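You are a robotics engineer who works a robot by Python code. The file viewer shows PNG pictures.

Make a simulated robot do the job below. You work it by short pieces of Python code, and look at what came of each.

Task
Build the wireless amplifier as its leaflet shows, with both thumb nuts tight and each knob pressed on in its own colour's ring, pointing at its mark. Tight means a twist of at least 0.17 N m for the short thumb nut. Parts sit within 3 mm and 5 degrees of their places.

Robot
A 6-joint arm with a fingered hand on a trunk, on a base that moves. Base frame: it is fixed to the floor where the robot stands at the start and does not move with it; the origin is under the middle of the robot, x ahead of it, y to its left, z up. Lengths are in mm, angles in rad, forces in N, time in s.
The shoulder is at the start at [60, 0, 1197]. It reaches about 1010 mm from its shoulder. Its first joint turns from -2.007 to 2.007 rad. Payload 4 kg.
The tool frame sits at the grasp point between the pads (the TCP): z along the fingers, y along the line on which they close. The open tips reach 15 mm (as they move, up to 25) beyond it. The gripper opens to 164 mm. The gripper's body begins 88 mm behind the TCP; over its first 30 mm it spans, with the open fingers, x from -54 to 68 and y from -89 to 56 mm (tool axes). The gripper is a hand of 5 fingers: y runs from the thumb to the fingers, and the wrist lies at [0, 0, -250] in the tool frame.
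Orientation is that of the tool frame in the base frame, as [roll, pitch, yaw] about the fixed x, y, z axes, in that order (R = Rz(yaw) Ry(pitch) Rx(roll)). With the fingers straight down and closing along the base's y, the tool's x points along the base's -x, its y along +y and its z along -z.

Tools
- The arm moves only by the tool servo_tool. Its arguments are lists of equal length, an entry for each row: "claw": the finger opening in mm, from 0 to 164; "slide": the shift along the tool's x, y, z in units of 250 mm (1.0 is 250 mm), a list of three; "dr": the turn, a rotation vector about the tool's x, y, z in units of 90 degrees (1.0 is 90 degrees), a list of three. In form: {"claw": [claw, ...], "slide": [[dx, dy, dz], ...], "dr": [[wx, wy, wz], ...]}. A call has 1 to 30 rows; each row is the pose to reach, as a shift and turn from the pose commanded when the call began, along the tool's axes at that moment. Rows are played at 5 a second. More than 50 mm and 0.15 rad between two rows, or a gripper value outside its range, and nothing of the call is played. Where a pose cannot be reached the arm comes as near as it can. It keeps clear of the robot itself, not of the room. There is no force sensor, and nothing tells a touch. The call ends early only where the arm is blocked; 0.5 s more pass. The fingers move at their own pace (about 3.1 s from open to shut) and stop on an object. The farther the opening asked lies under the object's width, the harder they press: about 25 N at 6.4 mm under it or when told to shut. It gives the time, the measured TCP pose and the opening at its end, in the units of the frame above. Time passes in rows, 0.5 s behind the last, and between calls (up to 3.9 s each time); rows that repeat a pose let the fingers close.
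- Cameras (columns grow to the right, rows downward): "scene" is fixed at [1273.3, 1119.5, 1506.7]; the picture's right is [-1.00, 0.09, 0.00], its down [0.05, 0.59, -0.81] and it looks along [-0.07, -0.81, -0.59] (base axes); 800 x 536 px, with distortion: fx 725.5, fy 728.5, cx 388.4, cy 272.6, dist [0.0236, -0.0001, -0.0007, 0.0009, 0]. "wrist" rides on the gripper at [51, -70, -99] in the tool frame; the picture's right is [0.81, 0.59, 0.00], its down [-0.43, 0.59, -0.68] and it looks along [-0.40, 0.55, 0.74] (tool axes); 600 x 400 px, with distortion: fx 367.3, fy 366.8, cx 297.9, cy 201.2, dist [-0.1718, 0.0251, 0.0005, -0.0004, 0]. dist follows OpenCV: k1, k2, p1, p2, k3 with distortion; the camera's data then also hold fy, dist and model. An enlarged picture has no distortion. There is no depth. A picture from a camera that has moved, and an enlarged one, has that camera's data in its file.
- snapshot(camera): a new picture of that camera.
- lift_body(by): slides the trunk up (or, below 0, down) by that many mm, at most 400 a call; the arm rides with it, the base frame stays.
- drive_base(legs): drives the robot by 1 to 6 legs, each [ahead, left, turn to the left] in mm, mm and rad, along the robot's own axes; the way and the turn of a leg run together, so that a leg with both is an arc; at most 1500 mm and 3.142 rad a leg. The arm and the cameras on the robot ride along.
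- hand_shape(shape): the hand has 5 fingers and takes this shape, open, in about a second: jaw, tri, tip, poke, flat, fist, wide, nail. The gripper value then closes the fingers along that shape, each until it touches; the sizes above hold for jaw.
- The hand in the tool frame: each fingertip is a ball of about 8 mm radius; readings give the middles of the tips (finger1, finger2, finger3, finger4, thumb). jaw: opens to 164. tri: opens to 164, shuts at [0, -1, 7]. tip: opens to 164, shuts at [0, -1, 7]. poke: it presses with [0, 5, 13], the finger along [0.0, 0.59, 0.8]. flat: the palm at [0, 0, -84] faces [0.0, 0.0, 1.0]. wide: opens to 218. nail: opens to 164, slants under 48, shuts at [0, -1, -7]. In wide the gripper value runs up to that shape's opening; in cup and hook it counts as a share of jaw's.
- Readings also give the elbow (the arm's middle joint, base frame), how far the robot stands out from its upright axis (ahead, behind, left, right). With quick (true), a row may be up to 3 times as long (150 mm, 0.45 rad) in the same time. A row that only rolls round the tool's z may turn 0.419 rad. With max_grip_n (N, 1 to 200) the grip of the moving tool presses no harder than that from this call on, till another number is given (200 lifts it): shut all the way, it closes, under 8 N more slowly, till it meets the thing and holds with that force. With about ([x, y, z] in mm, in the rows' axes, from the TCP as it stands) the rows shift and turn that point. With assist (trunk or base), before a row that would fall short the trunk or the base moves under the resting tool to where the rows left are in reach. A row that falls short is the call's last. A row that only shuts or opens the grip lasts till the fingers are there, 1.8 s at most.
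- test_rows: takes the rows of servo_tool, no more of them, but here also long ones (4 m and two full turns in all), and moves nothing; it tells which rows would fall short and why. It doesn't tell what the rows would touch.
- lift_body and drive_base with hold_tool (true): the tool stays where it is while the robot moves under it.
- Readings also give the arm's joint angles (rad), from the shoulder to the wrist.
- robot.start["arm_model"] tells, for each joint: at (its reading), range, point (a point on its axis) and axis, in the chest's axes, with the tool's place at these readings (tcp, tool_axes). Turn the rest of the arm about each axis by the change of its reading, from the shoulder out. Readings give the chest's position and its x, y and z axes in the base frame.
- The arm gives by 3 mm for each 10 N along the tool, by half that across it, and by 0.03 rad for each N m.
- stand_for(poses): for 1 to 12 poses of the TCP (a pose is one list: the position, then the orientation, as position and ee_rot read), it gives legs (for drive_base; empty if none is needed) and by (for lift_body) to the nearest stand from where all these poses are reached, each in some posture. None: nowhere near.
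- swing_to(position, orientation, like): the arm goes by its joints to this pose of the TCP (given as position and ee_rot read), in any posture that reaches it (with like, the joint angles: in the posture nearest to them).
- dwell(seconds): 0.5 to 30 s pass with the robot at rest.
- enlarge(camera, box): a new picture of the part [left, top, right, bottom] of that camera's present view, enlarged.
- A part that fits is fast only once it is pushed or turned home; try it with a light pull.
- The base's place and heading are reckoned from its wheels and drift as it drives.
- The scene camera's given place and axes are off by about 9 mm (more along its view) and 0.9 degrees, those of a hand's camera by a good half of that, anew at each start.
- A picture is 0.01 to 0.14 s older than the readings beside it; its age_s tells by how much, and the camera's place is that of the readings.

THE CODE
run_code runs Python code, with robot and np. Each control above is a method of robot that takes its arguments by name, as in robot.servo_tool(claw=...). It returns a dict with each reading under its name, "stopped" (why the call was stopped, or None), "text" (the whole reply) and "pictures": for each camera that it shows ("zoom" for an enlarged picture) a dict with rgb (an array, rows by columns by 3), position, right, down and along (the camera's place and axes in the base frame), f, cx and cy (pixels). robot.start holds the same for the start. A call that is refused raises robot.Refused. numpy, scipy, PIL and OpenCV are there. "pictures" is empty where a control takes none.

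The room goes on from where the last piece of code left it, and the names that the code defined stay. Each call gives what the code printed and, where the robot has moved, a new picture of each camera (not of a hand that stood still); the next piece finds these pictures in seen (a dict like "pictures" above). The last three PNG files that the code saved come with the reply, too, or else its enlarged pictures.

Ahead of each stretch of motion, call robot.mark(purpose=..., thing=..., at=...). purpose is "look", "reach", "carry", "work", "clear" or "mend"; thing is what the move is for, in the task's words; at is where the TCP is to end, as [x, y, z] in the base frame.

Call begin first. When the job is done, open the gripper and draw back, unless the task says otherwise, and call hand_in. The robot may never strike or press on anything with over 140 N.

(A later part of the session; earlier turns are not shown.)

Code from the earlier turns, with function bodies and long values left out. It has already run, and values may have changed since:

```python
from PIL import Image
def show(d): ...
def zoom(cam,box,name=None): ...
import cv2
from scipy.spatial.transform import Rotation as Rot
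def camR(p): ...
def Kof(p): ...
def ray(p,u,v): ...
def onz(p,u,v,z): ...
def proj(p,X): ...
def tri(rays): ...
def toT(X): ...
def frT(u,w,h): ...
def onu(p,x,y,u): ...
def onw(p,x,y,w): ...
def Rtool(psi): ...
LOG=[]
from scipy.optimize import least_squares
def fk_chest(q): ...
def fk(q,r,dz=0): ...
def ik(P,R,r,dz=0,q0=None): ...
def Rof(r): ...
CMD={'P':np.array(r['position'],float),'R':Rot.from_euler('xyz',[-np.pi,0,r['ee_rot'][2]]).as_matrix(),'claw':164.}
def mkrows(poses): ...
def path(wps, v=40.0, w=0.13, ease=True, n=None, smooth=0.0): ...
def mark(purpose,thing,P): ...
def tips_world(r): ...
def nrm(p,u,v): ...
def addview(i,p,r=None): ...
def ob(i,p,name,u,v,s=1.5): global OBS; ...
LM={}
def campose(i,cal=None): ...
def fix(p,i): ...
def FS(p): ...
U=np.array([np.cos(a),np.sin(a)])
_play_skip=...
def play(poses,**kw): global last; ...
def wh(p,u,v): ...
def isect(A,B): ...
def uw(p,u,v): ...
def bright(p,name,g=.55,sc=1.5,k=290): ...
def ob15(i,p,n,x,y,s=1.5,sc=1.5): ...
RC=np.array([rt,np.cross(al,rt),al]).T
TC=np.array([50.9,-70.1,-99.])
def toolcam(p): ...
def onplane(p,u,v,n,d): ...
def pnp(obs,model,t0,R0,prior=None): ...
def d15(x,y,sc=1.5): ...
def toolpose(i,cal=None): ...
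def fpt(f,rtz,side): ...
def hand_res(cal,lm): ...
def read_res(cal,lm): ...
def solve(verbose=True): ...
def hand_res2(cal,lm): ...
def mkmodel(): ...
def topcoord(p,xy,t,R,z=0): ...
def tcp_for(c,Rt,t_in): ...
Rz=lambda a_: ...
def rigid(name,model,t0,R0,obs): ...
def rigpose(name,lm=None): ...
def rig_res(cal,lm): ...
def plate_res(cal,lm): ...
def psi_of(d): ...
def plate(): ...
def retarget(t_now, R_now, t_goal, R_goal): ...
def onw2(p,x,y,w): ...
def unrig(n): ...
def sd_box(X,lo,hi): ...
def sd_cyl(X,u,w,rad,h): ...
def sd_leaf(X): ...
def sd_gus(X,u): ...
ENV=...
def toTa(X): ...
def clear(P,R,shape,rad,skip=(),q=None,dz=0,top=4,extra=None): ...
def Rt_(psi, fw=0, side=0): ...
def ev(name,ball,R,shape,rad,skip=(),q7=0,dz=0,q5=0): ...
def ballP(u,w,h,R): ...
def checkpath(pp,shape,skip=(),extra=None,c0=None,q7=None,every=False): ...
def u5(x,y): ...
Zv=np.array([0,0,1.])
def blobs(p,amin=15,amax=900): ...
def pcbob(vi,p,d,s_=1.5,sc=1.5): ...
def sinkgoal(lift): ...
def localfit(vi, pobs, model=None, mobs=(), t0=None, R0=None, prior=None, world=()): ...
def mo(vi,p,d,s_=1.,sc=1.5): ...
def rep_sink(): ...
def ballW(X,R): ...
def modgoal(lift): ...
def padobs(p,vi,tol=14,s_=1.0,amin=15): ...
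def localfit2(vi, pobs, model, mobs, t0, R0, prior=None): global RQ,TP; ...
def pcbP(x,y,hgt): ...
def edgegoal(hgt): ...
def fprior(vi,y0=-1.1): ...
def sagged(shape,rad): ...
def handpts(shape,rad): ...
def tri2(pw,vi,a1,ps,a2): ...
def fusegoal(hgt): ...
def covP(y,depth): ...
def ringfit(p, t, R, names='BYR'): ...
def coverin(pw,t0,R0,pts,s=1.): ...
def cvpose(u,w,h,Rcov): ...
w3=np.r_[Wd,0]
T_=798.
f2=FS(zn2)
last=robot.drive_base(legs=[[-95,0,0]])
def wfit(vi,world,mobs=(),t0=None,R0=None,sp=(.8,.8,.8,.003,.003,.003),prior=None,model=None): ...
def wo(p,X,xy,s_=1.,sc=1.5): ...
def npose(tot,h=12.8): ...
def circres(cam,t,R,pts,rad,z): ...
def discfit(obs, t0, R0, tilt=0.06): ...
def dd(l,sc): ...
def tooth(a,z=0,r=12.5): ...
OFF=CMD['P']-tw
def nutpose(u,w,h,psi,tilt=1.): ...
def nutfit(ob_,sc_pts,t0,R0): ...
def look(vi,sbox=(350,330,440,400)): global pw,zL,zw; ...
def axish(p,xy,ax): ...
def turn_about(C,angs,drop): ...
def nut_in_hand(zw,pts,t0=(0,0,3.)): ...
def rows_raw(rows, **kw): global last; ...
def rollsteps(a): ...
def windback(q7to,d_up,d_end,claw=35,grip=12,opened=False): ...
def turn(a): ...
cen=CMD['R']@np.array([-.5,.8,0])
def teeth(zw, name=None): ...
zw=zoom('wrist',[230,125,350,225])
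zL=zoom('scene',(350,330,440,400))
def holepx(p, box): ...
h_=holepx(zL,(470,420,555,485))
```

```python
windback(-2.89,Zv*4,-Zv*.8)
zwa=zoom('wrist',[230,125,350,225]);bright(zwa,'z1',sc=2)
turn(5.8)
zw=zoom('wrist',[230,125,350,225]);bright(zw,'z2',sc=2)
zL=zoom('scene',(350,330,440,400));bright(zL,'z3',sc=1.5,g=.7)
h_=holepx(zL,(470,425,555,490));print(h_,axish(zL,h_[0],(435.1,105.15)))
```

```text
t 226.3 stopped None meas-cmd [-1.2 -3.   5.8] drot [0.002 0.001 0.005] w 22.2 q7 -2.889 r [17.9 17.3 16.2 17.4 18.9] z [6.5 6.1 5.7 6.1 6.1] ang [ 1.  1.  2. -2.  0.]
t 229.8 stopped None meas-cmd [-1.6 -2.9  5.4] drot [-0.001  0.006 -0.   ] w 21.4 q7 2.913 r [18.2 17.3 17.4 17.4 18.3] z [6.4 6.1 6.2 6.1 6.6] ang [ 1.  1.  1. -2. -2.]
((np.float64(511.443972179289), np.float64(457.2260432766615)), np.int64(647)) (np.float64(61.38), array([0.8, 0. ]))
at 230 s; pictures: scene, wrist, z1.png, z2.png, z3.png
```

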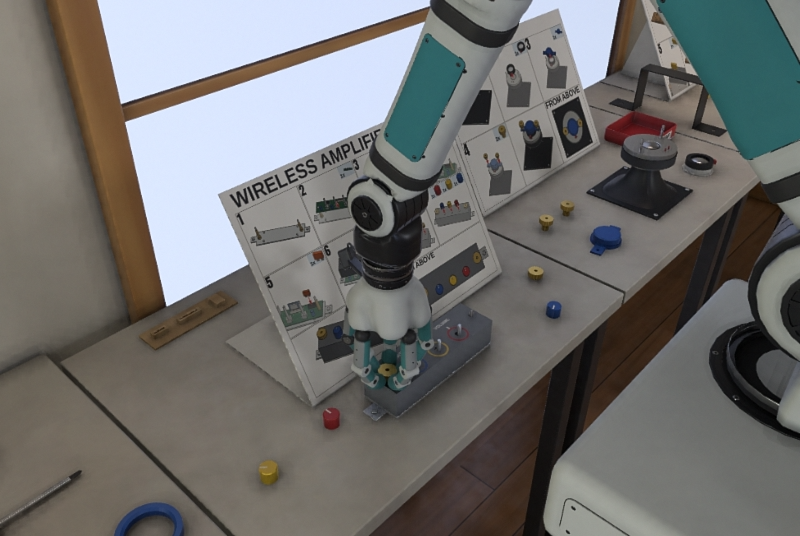

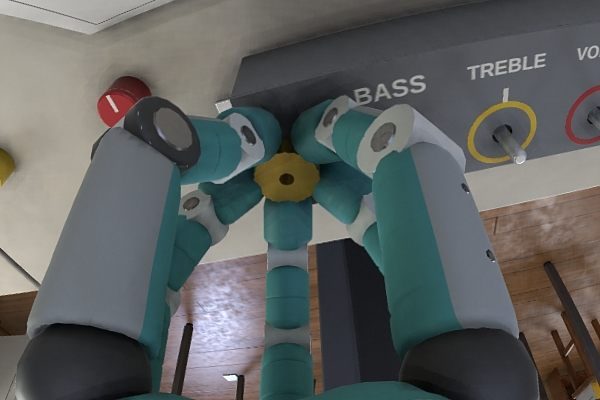

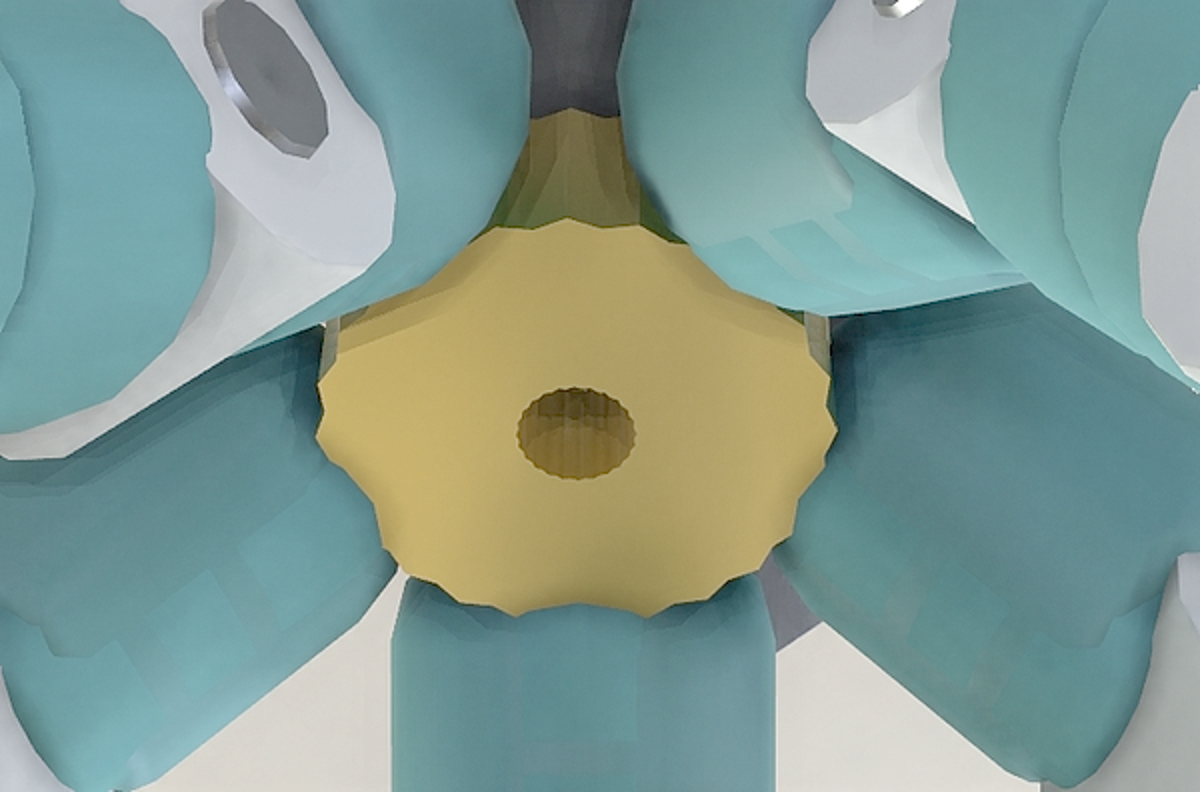

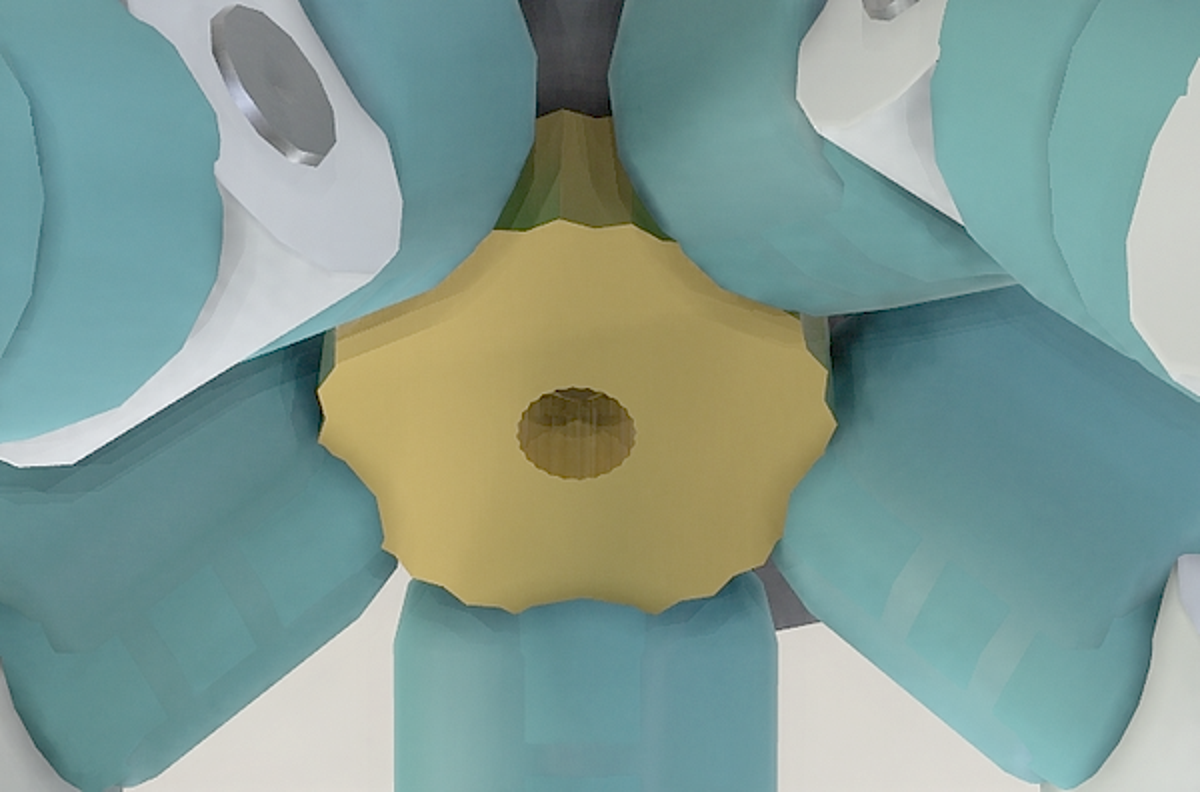

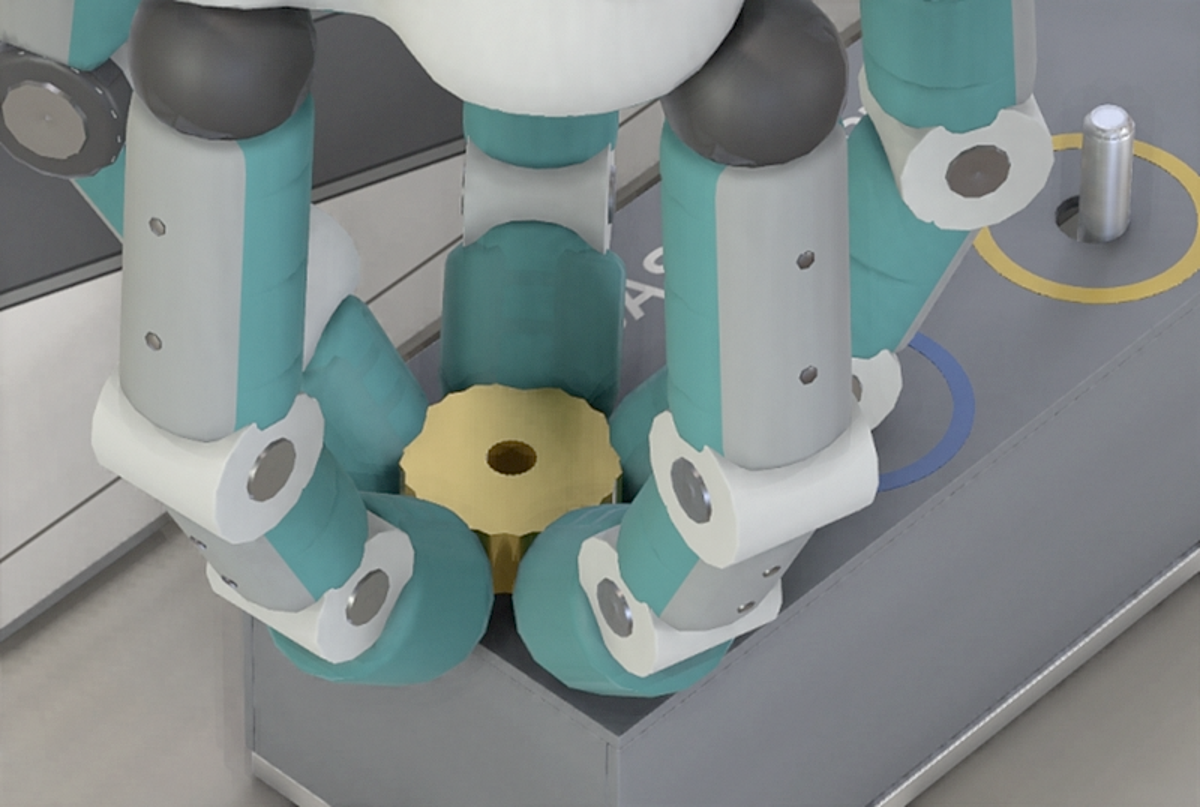

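```python
windback(-2.89,Zv*5,Zv*.7)
zwa=zoom('wrist',[230,125,350,225]);bright(zwa,'z1',sc=2)
turn(4.54)
zw=zoom('wrist',[230,125,350,225]);bright(zw,'z2',sc=2)
zL=zoom('scene',(350,330,440,400));bright(zL,'z3',sc=1.5,g=.7)
h_=holepx(zL,(470,425,555,495));print(h_,axish(zL,h_[0],(435.1,105.15)))
```

```text
t 236.1 stopped None meas-cmd [-1.3 -2.3  5.4] drot [ 0.007  0.001 -0.003] w 18.7 q7 -2.897 r [17.8 17.9 16.8 17.4 18.1] z [6.8 6.1 7.4 6.1 7.4] ang [ 1. -3. -2. -2.  2.]
t 239.8 stopped None meas-cmd [-2.3 -1.7  5. ] drot [-0.006  0.003 -0.005] w 18.4 q7 1.651 r [16.9 17.9 17.  17.4 16.6] z [5.5 6.1 7.6 5.7 7.2] ang [-3. -3. -6.  9.  1.]
((np.float64(523.8870623398805), np.float64(452.1868061485909)), np.int64(1171)) (np.float64(62.15), array([-11.7,  -0. ]))
at 240 s; pictures: scene, wrist, z1.png, z2.png, z3.png
```

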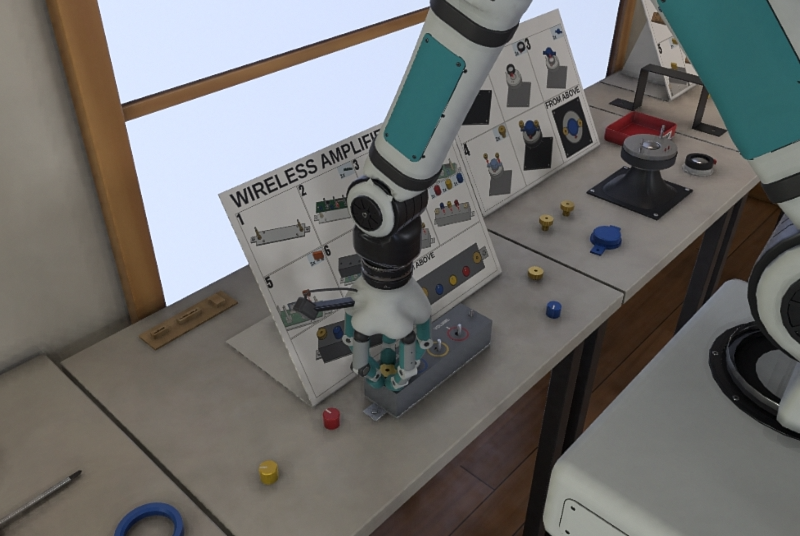

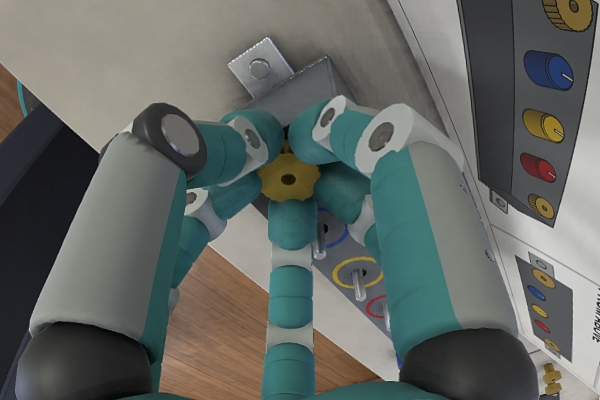

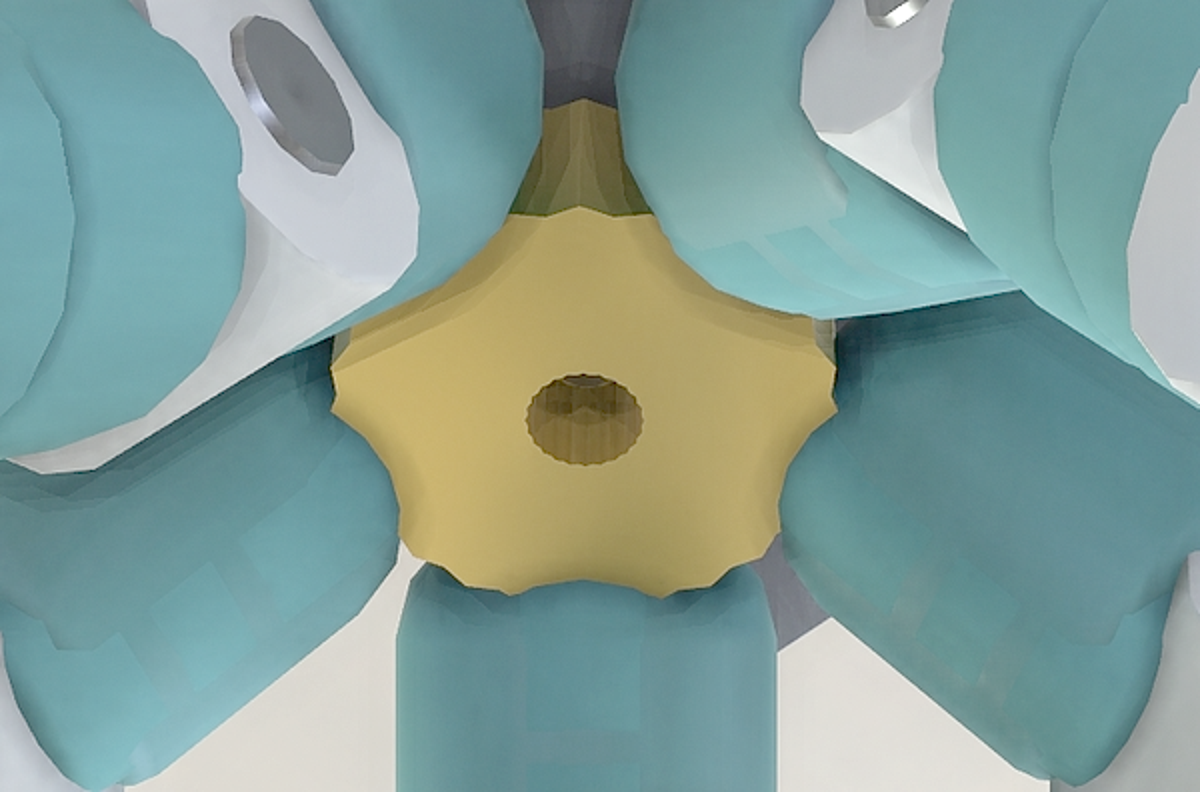

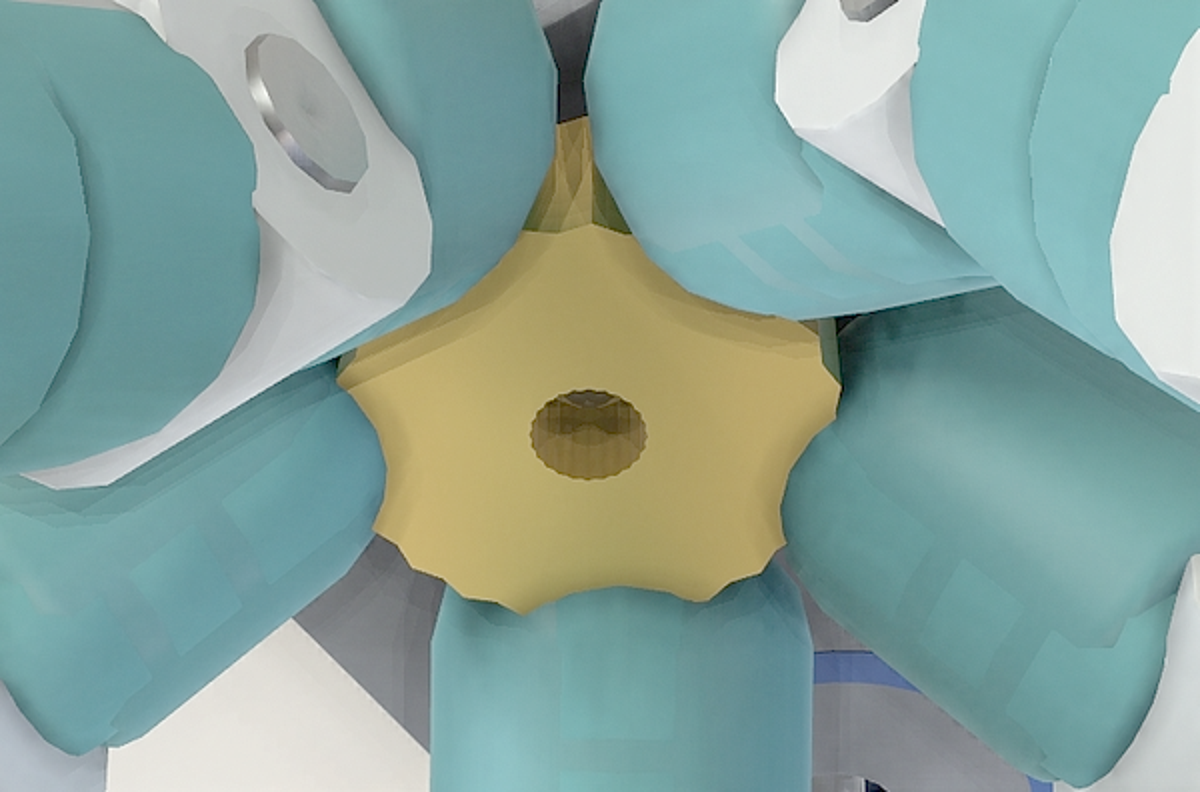

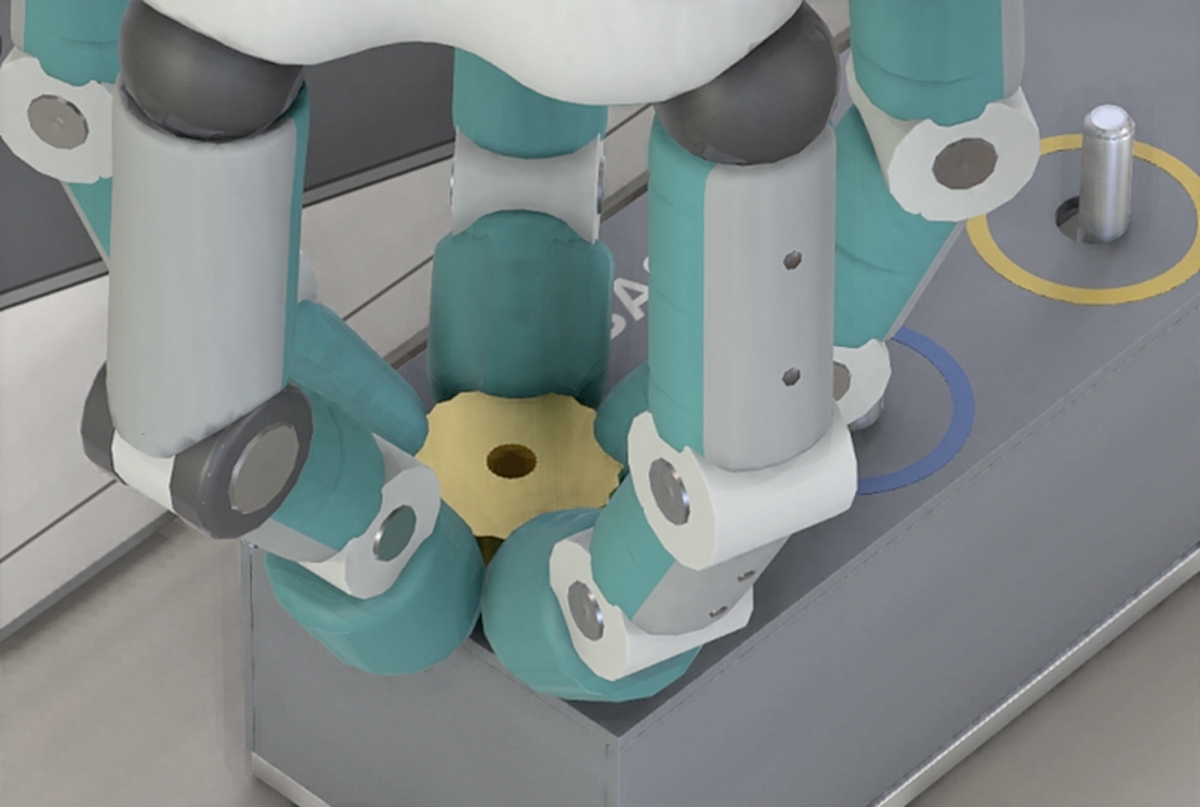

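```python
h_=holepx(zL,(478,437,545,488));print(h_,axish(zL,h_[0],(435.1,105.15)))
zs0=zoom('scene',(376,360,400,380));bright(zs0,'z1',sc=1.,g=.7)
turn(0.09)
zw=zoom('wrist',[230,125,350,225]);bright(zw,'z2',sc=2)
zs1=zoom('scene',(376,360,400,380));bright(zs1,'z3',sc=1.,g=.7)
```

```text
((np.float64(515.7352752880922), np.float64(458.14948783610754)), np.int64(781)) (np.float64(61.24), array([-3.5, -0. ]))
t 240.4 stopped None meas-cmd [-2.2 -1.7  5.1] drot [-0.007  0.005 -0.007] w 18.3 q7 1.742 r [16.9 17.9 17.  17.7 16.6] z [5.5 6.1 7.6 5.5 7.2] ang [-3. -3. -6.  4.  1.]
at 240 s; pictures: scene, wrist, z1.png, z2.png, z3.png
```

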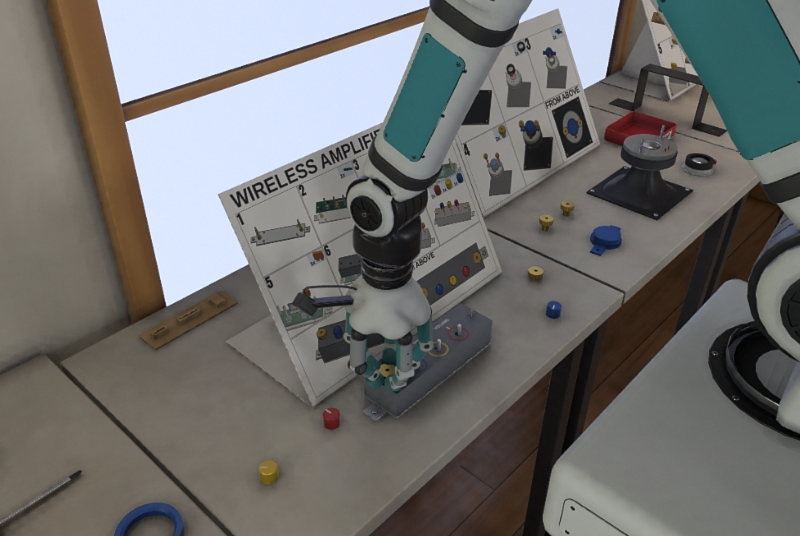

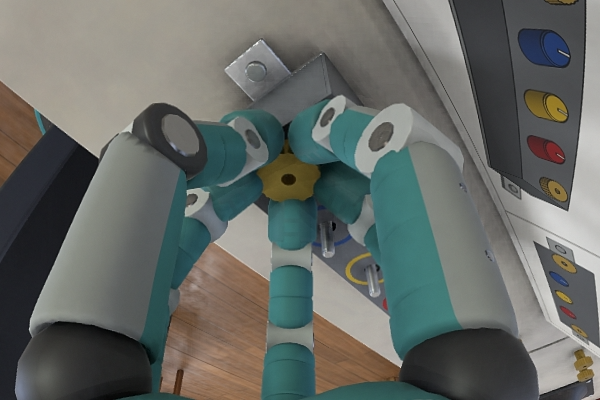

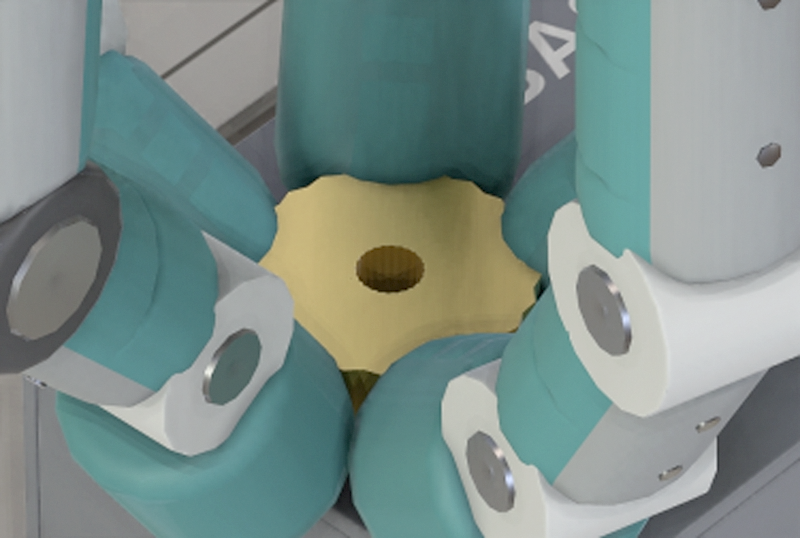

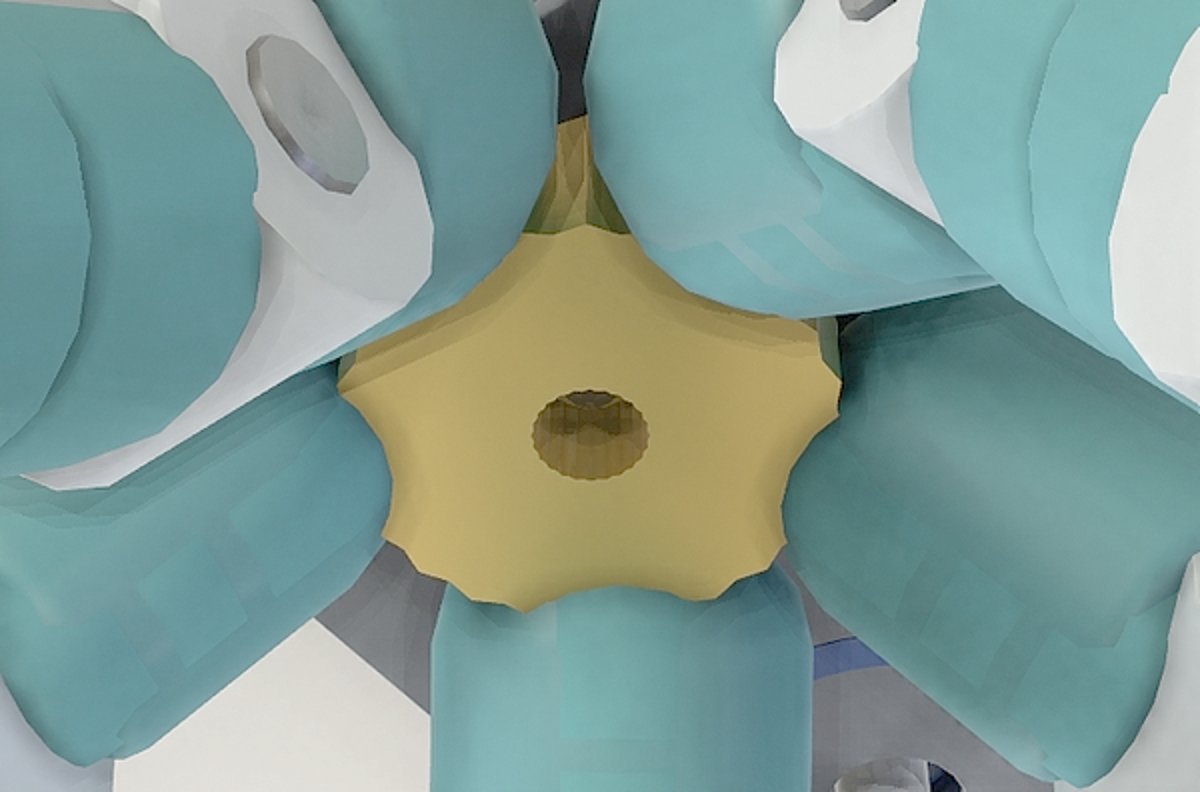

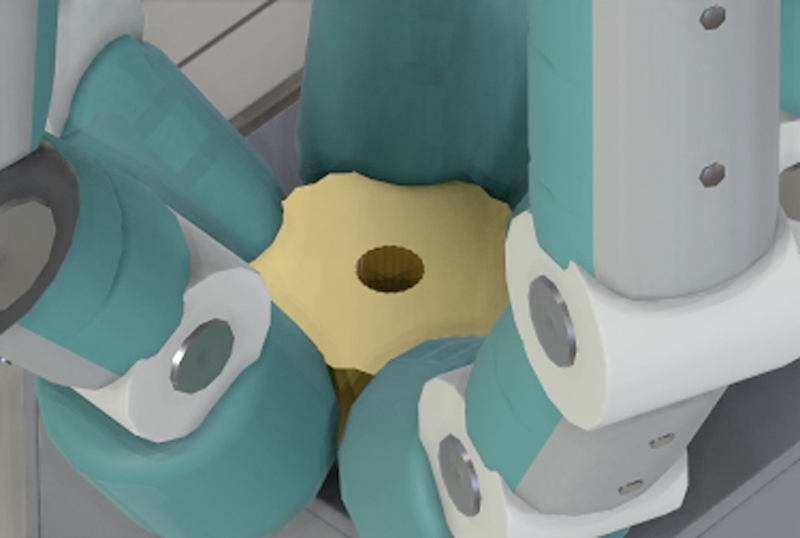

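```python
print(axish(zs1,((390+.5)*1.5-.5,(268.5+.5)*1.5-.5),(435.1,105.15)))
rows_raw([(0,-Zv*.5,0.02),(0,-Zv*.7,0.08),(0,-Zv*.7,0.15),(0,-Zv*.7,0.2)],max_grip_n=25)
zw=zoom('wrist',[230,125,350,225]);bright(zw,'z2',sc=2)
zs2=zoom('scene',(376,360,400,380));bright(zs2,'z3',sc=1.,g=.7)
```

```text
(np.float64(60.85), array([0.4, 0. ]))
t 241.6 stopped None meas-cmd [-0.4 -3.2  5.5] drot [-0.004  0.005 -0.012] w 18.8 q7 1.932 r [16.7 17.9 18.1 16.5 15.8] z [6.5 6.1 6.4 5.  6. ] ang [-3. -3. -5.  5.  1.]
at 242 s; pictures: scene, wrist, z2.png, z3.png
```

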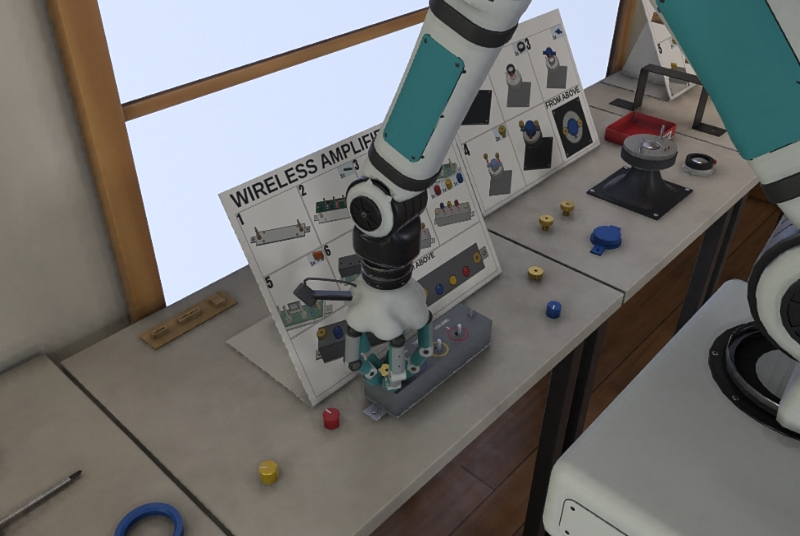

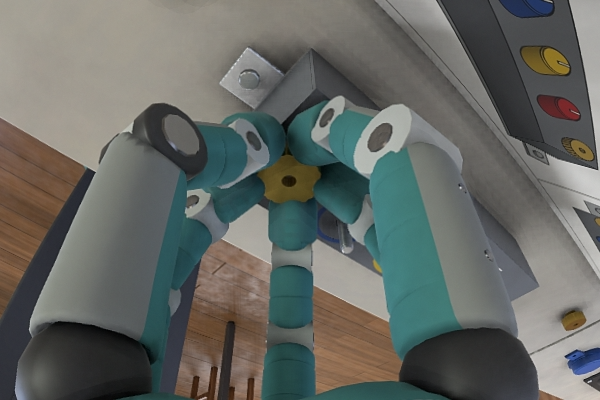

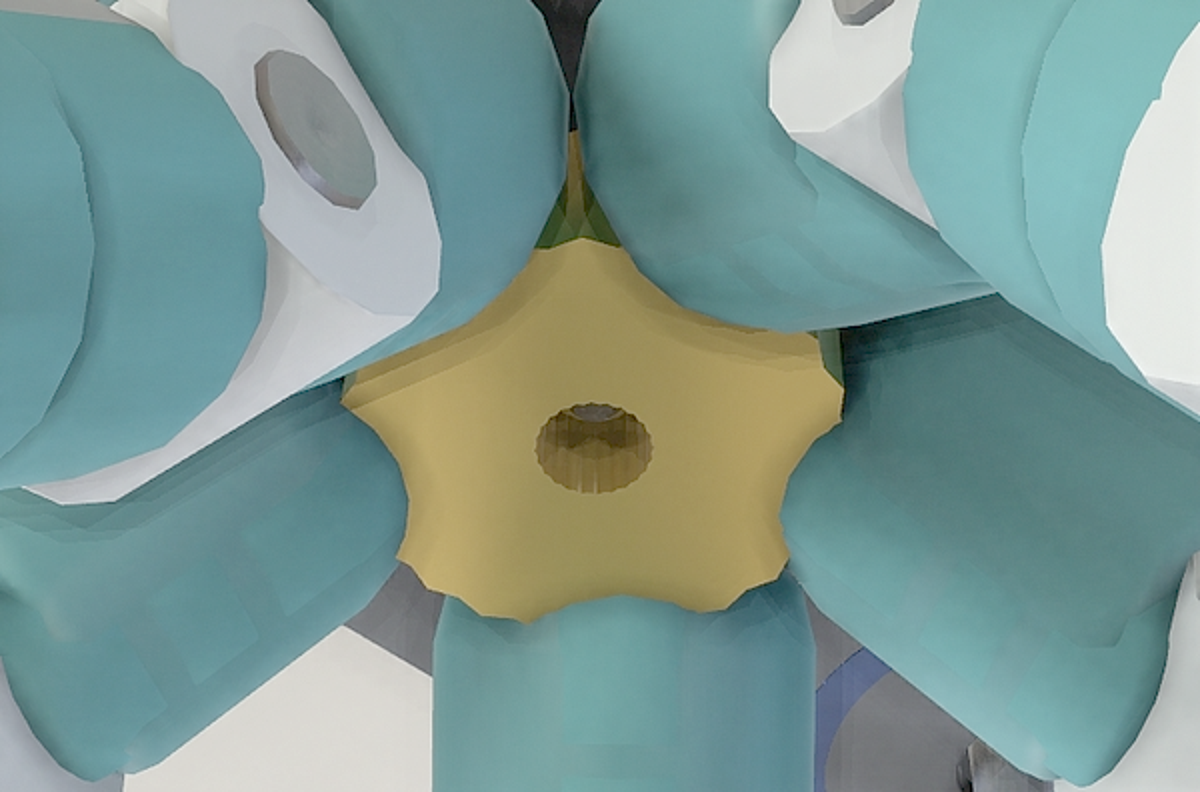

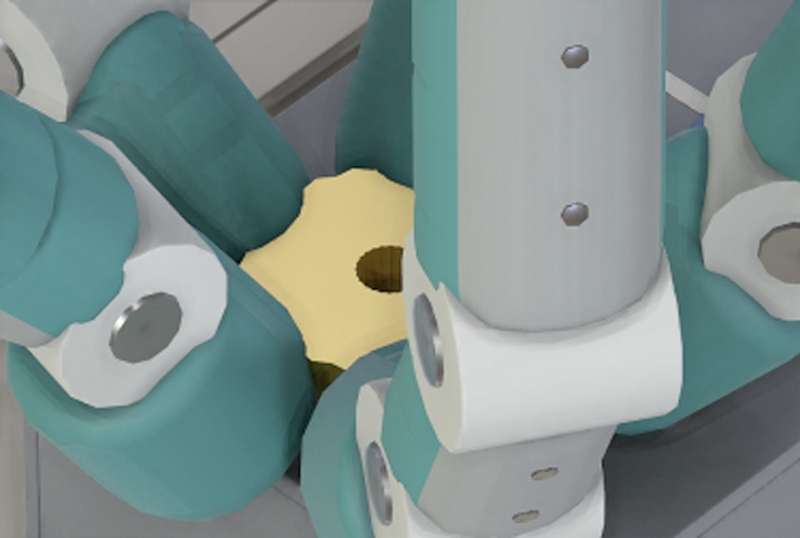

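```python
pA=robot.snapshot(camera='wrist')['pictures']['wrist'];zA=[zoom('wrist',b) for b in([470,0,600,170],[20,0,300,110],[510,230,600,390])];rA=last
mark('clear','thumb nut',CMD['P']-OFF)
rows_raw([(36,np.zeros(3),0)])
pB=robot.snapshot(camera='wrist')['pictures']['wrist'];zB=[zoom('wrist',b) for b in([470,0,600,170],[20,0,300,110],[510,230,600,390])]
print('reading',Rot.from_matrix(Rof(rA).T@Rof(last)).as_rotvec(),np.array(last['position'])-np.array(rA['position']))
def springback(zA,zB,depth=None):
    # turn of the hand about its own axes from the picture's motion (far things only count for the turn; a shift is fitted with a guessed depth)
    A=[];B=[]
    for a,b in zip(zA,zB):
        ga,gb=[cv2.cvtColor(p['rgb'],cv2.COLOR_RGB2GRAY) for p in(a,b)];hsv=cv2.cvtColor(a['rgb'],cv2.COLOR_RGB2HSV)
        teal=cv2.dilate(((hsv[...,0]>75)&(hsv[...,0]<100)&(hsv[...,1]>70)).astype(np.uint8),np.ones((61,61),np.uint8))
        p0=cv2.goodFeaturesToTrack(ga,120,.02,8,mask=(1-teal)*255)
        if p0 is None: continue
        p1,st,er_=cv2.calcOpticalFlowPyrLK(ga,gb,p0,None,winSize=(21,21),maxLevel=3)
        for x,y,s in zip(p0[:,0],p1[:,0],st[:,0]):
            if s and np.linalg.norm(x-y)>.4:
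                A.append(camR(a).T@ray(a,*x)[1]);B.append(camR(b).T@ray(b,*y)[1])
    A=np.array(A)@RC.T;B=np.array(B)@RC.T
    Rw=CMD['R'];cam=CMD['P']-OFF+Rw@TC;dist=[]
    for d in A@Rw.T:
        ks=np.linspace(60,700,130);X=toTa(cam+ks[:,None]*d);dm=np.min([ENV[n](X) for n in('leaflet','table','cover')],0);i=np.argmax(dm<1) if (dm<1).any() else -1;dist.append(ks[i])
    X=TC+A*np.array(dist)[:,None]
    def f(x):
        Y=(X-x[3:])@Rot.from_rotvec(x[:3]).as_matrix()-TC;Y/=np.linalg.norm(Y,axis=1)[:,None];return np.r_[((Y-B)/3e-4).ravel(),x[3:]/1.5]
    s=least_squares(f,np.zeros(6),x_scale=[.001]*3+[1]*3,loss='soft_l1');sd=np.sqrt(np.diag(np.linalg.inv(s.jac.T@s.jac)))
    print(len(A),'turn',s.x[:3].round(4),'+-',sd[:3].round(4),'shift',s.x[3:].round(2),'median res',np.median(np.abs(s.fun)).round(2),'twist N m',round(s.x[2]/.03,2))
springback(zA,zB)
zs3=zoom('scene',(376,360,400,380));bright(zs3,'z3',sc=1.,g=.7)
```

```text
t 242.8 stopped None meas-cmd [-2.2 -2.7  4.5] drot [-0.005  0.002  0.001] w 39.0 q7 1.941 r [26.1 27.4 25.9 26.4 26.6] z [5.8 5.9 5.9 6.2 5.9] ang [ 1.  1. -1.  1. -1.]
reading [-0.001 -0.003  0.013] [-1.  -1.6 -1. ]
138 turn [-0.001 -0.003  0.01 ] +- [0. 0. 0.] shift [-0.94  1.52  0.73] median res 0.58 twist N m 0.34
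at 243 s; pictures: scene, wrist, z3.png
```

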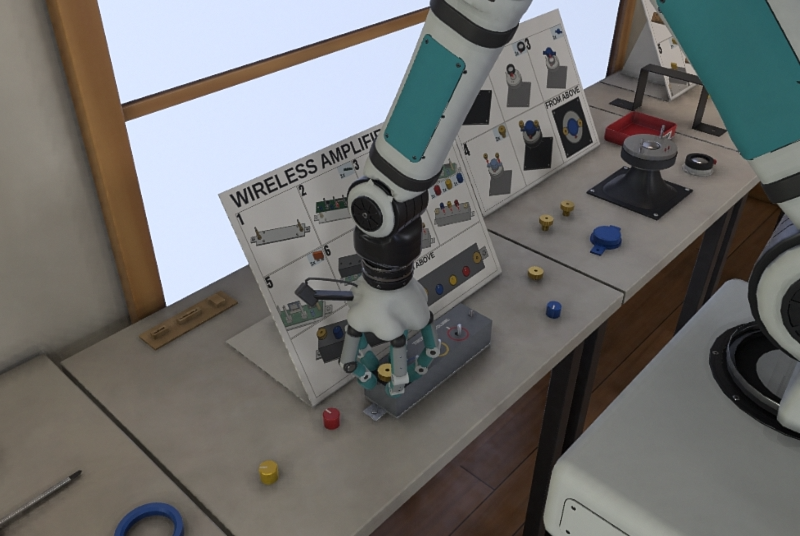

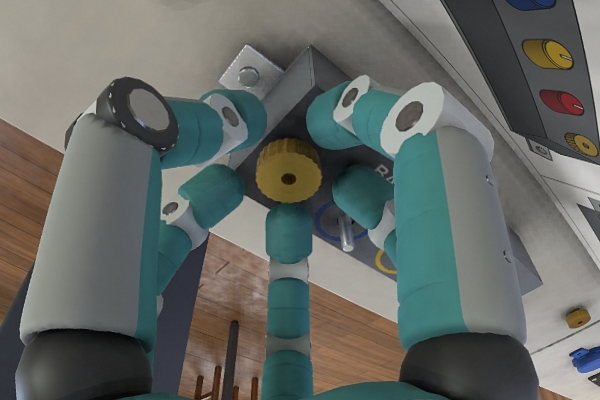

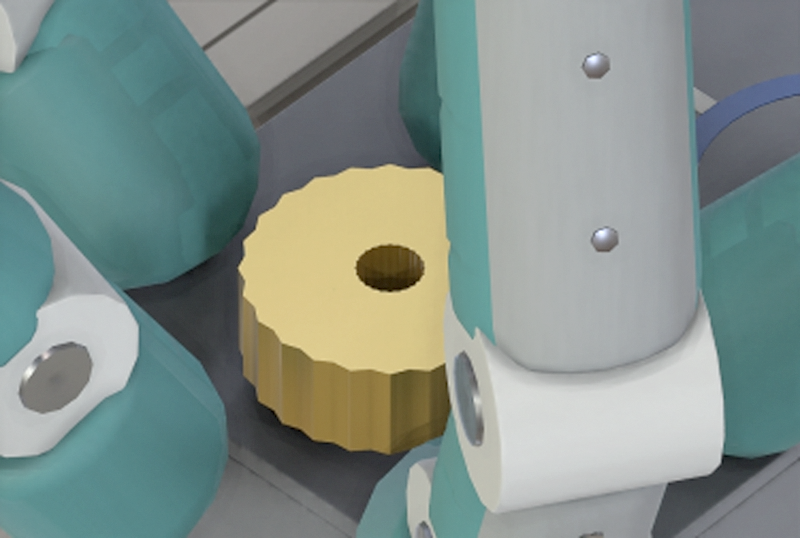

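```python
ims=[p['rgb'][140:400,220:460] for p in(zs0,zs1,zs2,zs3)]
I=np.vstack([np.hstack(ims[:2]),np.hstack(ims[2:])]);I=np.clip((I/255.)**.7*290,0,255).astype(np.uint8);Image.fromarray(I).resize((1440,1560),Image.BICUBIC).save('cmp.png')
print(toT(LM['nut2']),np.degrees(psi_of(CMD['R'][:,0])),[k for k in ENV])
```

```text
[ 61.598 126.312  15.924] -103.66705669570841 ['leaflet', 'gusset1', 'gusset2', 'table', 'winpost', 'wall', 'bar', 'cover', 'shB', 'shY', 'shR', 'postL', 'postR', 'sinkblock', 'modblock', 'fuseblock', 'yellow', 'red', 'blue', 'nut1', 'nut2']
at 243 s; pictures: cmp.png
```

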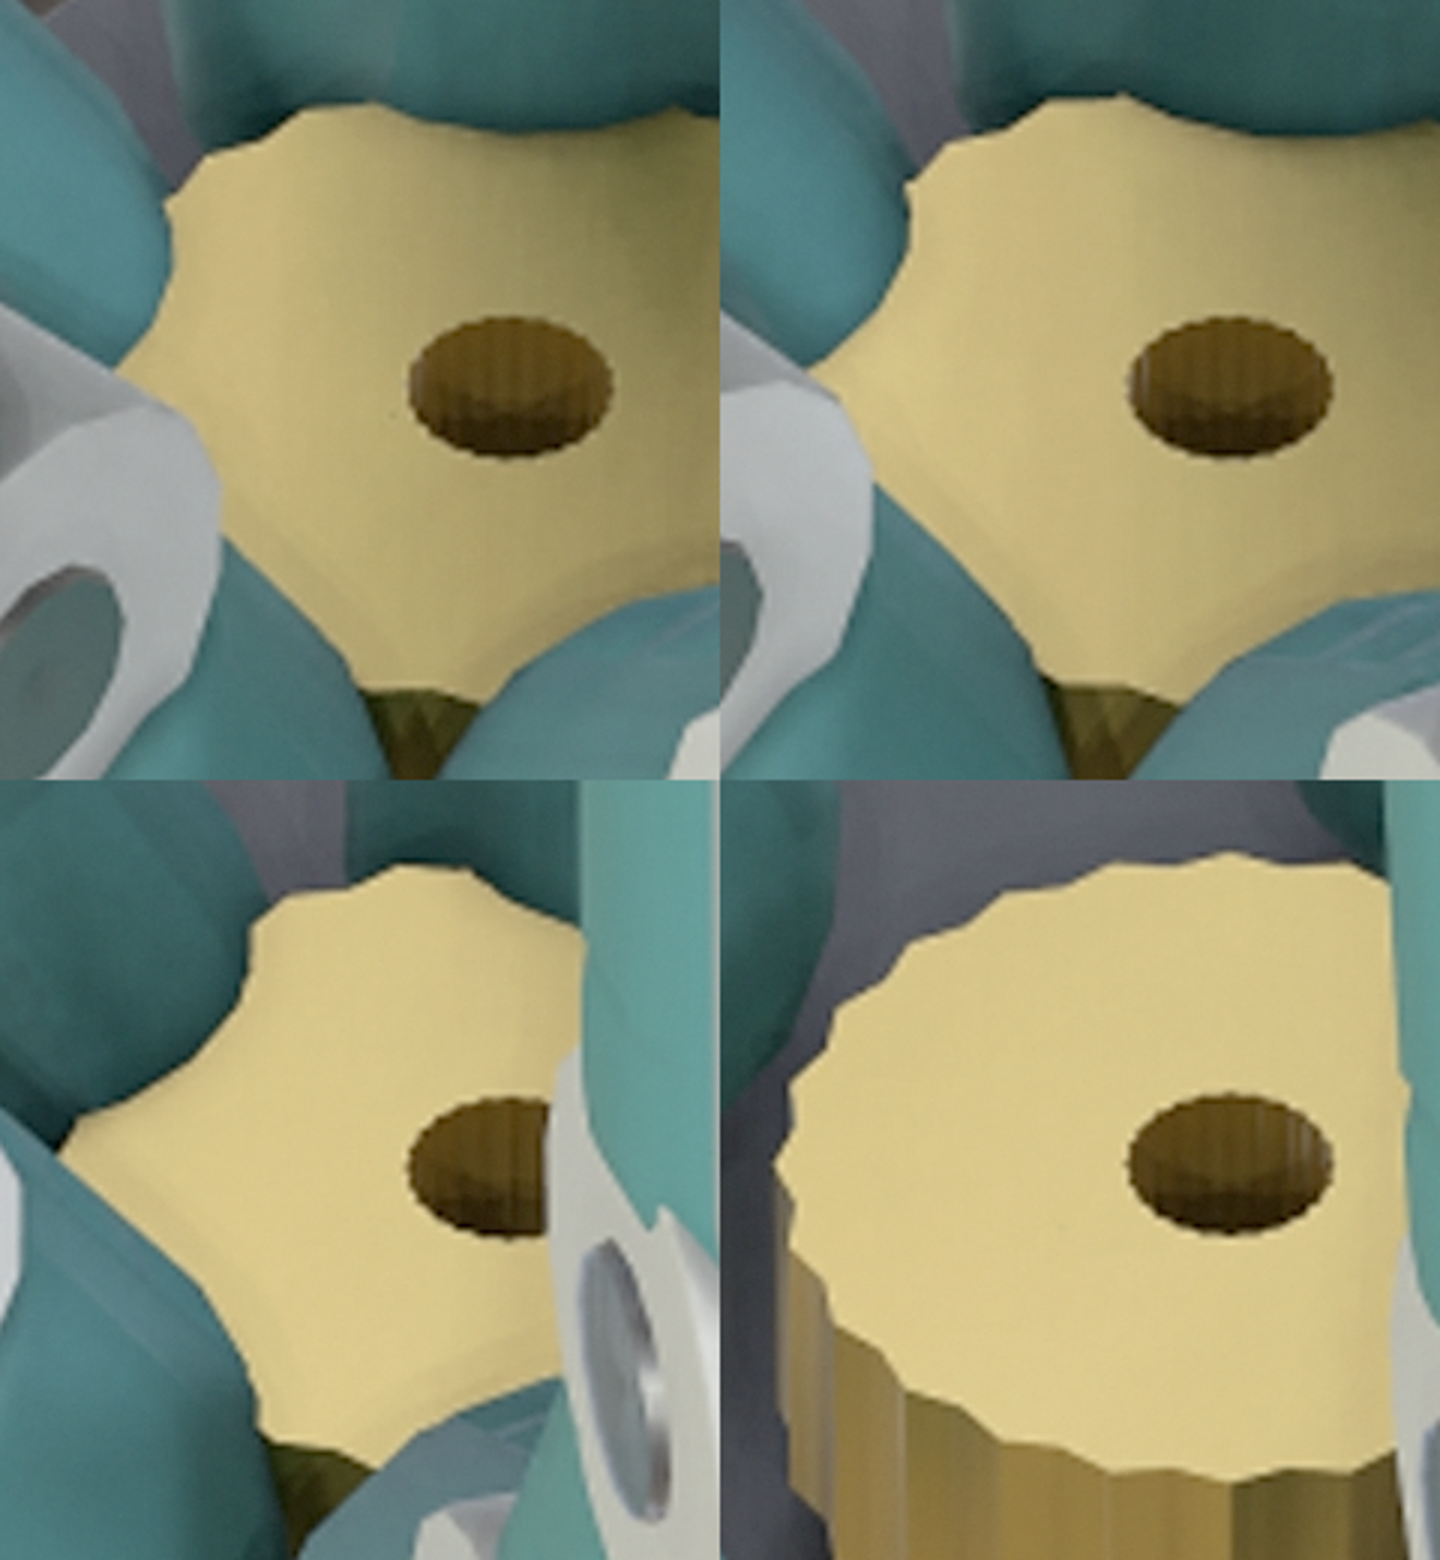

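```python
ENV['nut1']=lambda X:sd_cyl(X,435.1,105.15,12.5,61)
OFF=np.r_[U,0]*1.8+w3*3.2-Zv*4.5
n2=toT(onz(f2,*d15(562,348),T_+15.5));print(n2)
Rb=Rt_(36.);R0=CMD['R'].copy();P0=CMD['P'].copy()
Pg=ballP(n2[0],n2[1],13.6,Rb)
def flow(wps,R1,claws,n,smooth=1.2,rot=(0.,1.),ease=(.35,.75)):
    # positions through the waypoints by arc length, the turn spread evenly over the whole way
    Ps=np.array([CMD['P']]+wps);L=np.r_[0,np.cumsum(np.linalg.norm(np.diff(Ps,axis=0),axis=1))];Cs=[CMD['claw']]+claws
    x=(np.arange(n)+.5)/n;wt=np.minimum(1,np.minimum(x,1-x)*n/3.2+.1);s=np.cumsum(wt)/wt.sum()*L[-1];step=L[-1]/wt.sum()
    wr=np.ones(n);wr[0]=wr[-1]=.5;fr=np.cumsum(wr)/wr.sum()
    rv=Rot.from_matrix(CMD['R'].T@R1).as_rotvec() if not isinstance(R1,tuple) else np.array(R1)
    out=[]
    for a,f in zip(s,fr):
        h=min(smooth*step,a,L[-1]-a);P=np.mean([[np.interp(a+d,L,Ps[:,k]) for k in range(3)] for d in np.linspace(-h,h,9)],0)
        out.append((P,CMD['R']@Rot.from_rotvec(rv*np.clip((f-rot[0])/(rot[1]-rot[0]),0,1)).as_matrix(),float(np.interp(a,L,Cs))))
    d=[np.linalg.norm(b[0]-a[0]) for a,b in zip([(CMD['P'],)]+out,out)];r_=[Rot.from_matrix(a[1].T@b[1]).magnitude() for a,b in zip([(0,CMD['R'])]+out,out)]
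    print('max step',round(max(d),1),round(max(r_),3));return out
pp=flow([P0+Zv*36,ballP(330,112,98,Rb),ballP(150,124,85,Rb),Pg+Zv*45,Pg],Rb,[37,42,46,46,46],21,smooth=.7,rot=(.07,.95))
checkpath(pp,'jaw',skip=('table',),every=True);print(robot.test_rows(**mkrows(pp))['text'][:60])
```

```text
[ 60.811 126.418  15.5  ]
max step 25.0 0.139
0 [435. 105.  71.] 36 [-0.11  0.57  0.    2.14 -0.    0.43  1.93] 0.0 (5.6, 'nut1', '22')
1 [435. 105.  84.] 37 [-0.11  0.54  0.    2.15 -0.    0.46  1.92] 0.0 (13.4, 'nut1', '12')
2 [426. 106.  98.] 37 [-0.09  0.5   0.    2.16 -0.    0.49  1.76] 0.0 (22.9, 'nut1', 'T2')
3 [404. 107. 102.] 39 [-0.04  0.49  0.    2.16 -0.    0.49  1.57] 0.0 (24.4, 'shB', '32')
4 [379. 109. 103.] 40 [ 0.02  0.49  0.    2.16 -0.    0.5   1.37] 0.0 (25.0, 'shY', '32')
5 [354. 110. 104.] 41 [0.08 0.49 0.   2.15 0.   0.5  1.17] 0.0 (27.1, 'shB', 'T2')
6 [329. 112. 104.] 42 [0.14 0.5  0.   2.13 0.   0.51 0.98] 0.0 (27.0, 'shY', 'T2')
7 [304. 114. 103.] 43 [0.19 0.51 0.   2.12 0.   0.52 0.78] 0.0 (26.2, 'shR', '42')
8 [279. 115. 101.] 43 [0.25 0.53 0.   2.09 0.   0.52 0.59] 0.0 (23.3, 'shR', 'T2')
9 [254. 117. 100.] 44 [0.3  0.54 0.   2.07 0.   0.53 0.4 ] 0.0 (30.5, 'postR', 'T2')
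10 [229. 119.  98.] 44 [0.35 0.56 0.   2.04 0.   0.54 0.21] 0.0 (29.1, 'postR', '12')
11 [204. 120.  96.] 45 [0.4  0.59 0.   2.   0.   0.55 0.02] 0.0 (33.2, 'postR', '12')
12 [180. 122.  94.] 45 [ 0.45  0.61  0.    1.96  0.    0.57 -0.16] 0.0 (44.2, 'leaflet', '20')
13 [155. 124.  92.] 46 [ 0.49  0.64  0.    1.92  0.    0.59 -0.34] 0.0 (44.6, 'leaflet', '20')
14 [131. 125.  86.] 46 [ 0.53  0.67  0.    1.87  0.    0.6  -0.52] 0.0 (44.6, 'leaflet', '30')
15 [107. 125.  79.] 46 [ 0.57  0.71  0.    1.82  0.    0.61 -0.7 ] 0.0 (38.6, 'leaflet', '31')
16 [ 83. 126.  72.] 46 [ 0.61  0.75  0.    1.77  0.    0.62 -0.88] 0.0 (38.2, 'leaflet', '32')
17 [ 64. 126.  61.] 46 [ 0.63  0.8   0.    1.72  0.    0.62 -1.04] 0.0 (32.1, 'nut2', '42')
18 [ 61. 126.  41.] 46 [ 0.64  0.84  0.    1.7   0.    0.6  -1.19] 0.0 (16.1, 'nut2', '12')
19 [ 61. 126.  27.] 46 [ 0.64  0.87  0.    1.69  0.    0.58 -1.25] 0.0 (9.2, 'nut2', '12')
20 [ 61. 126.  21.] 46 [ 0.64  0.89  0.    1.68  0.    0.57 -1.25] 0.0 (8.9, 'nut2', '12')
rows 21 worst [((5.6, 'nut1', '22'), 0), ((8.9, 'nut2', '12'), 20), ((9.2, 'nut2', '12'), 19)] end q [ 0.64  0.89  0.    1.68  0.    0.57 -1.25]
every row is in reach
fingertips at the last pose, as now be
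at 243 s; pictures: scene, wrist
```

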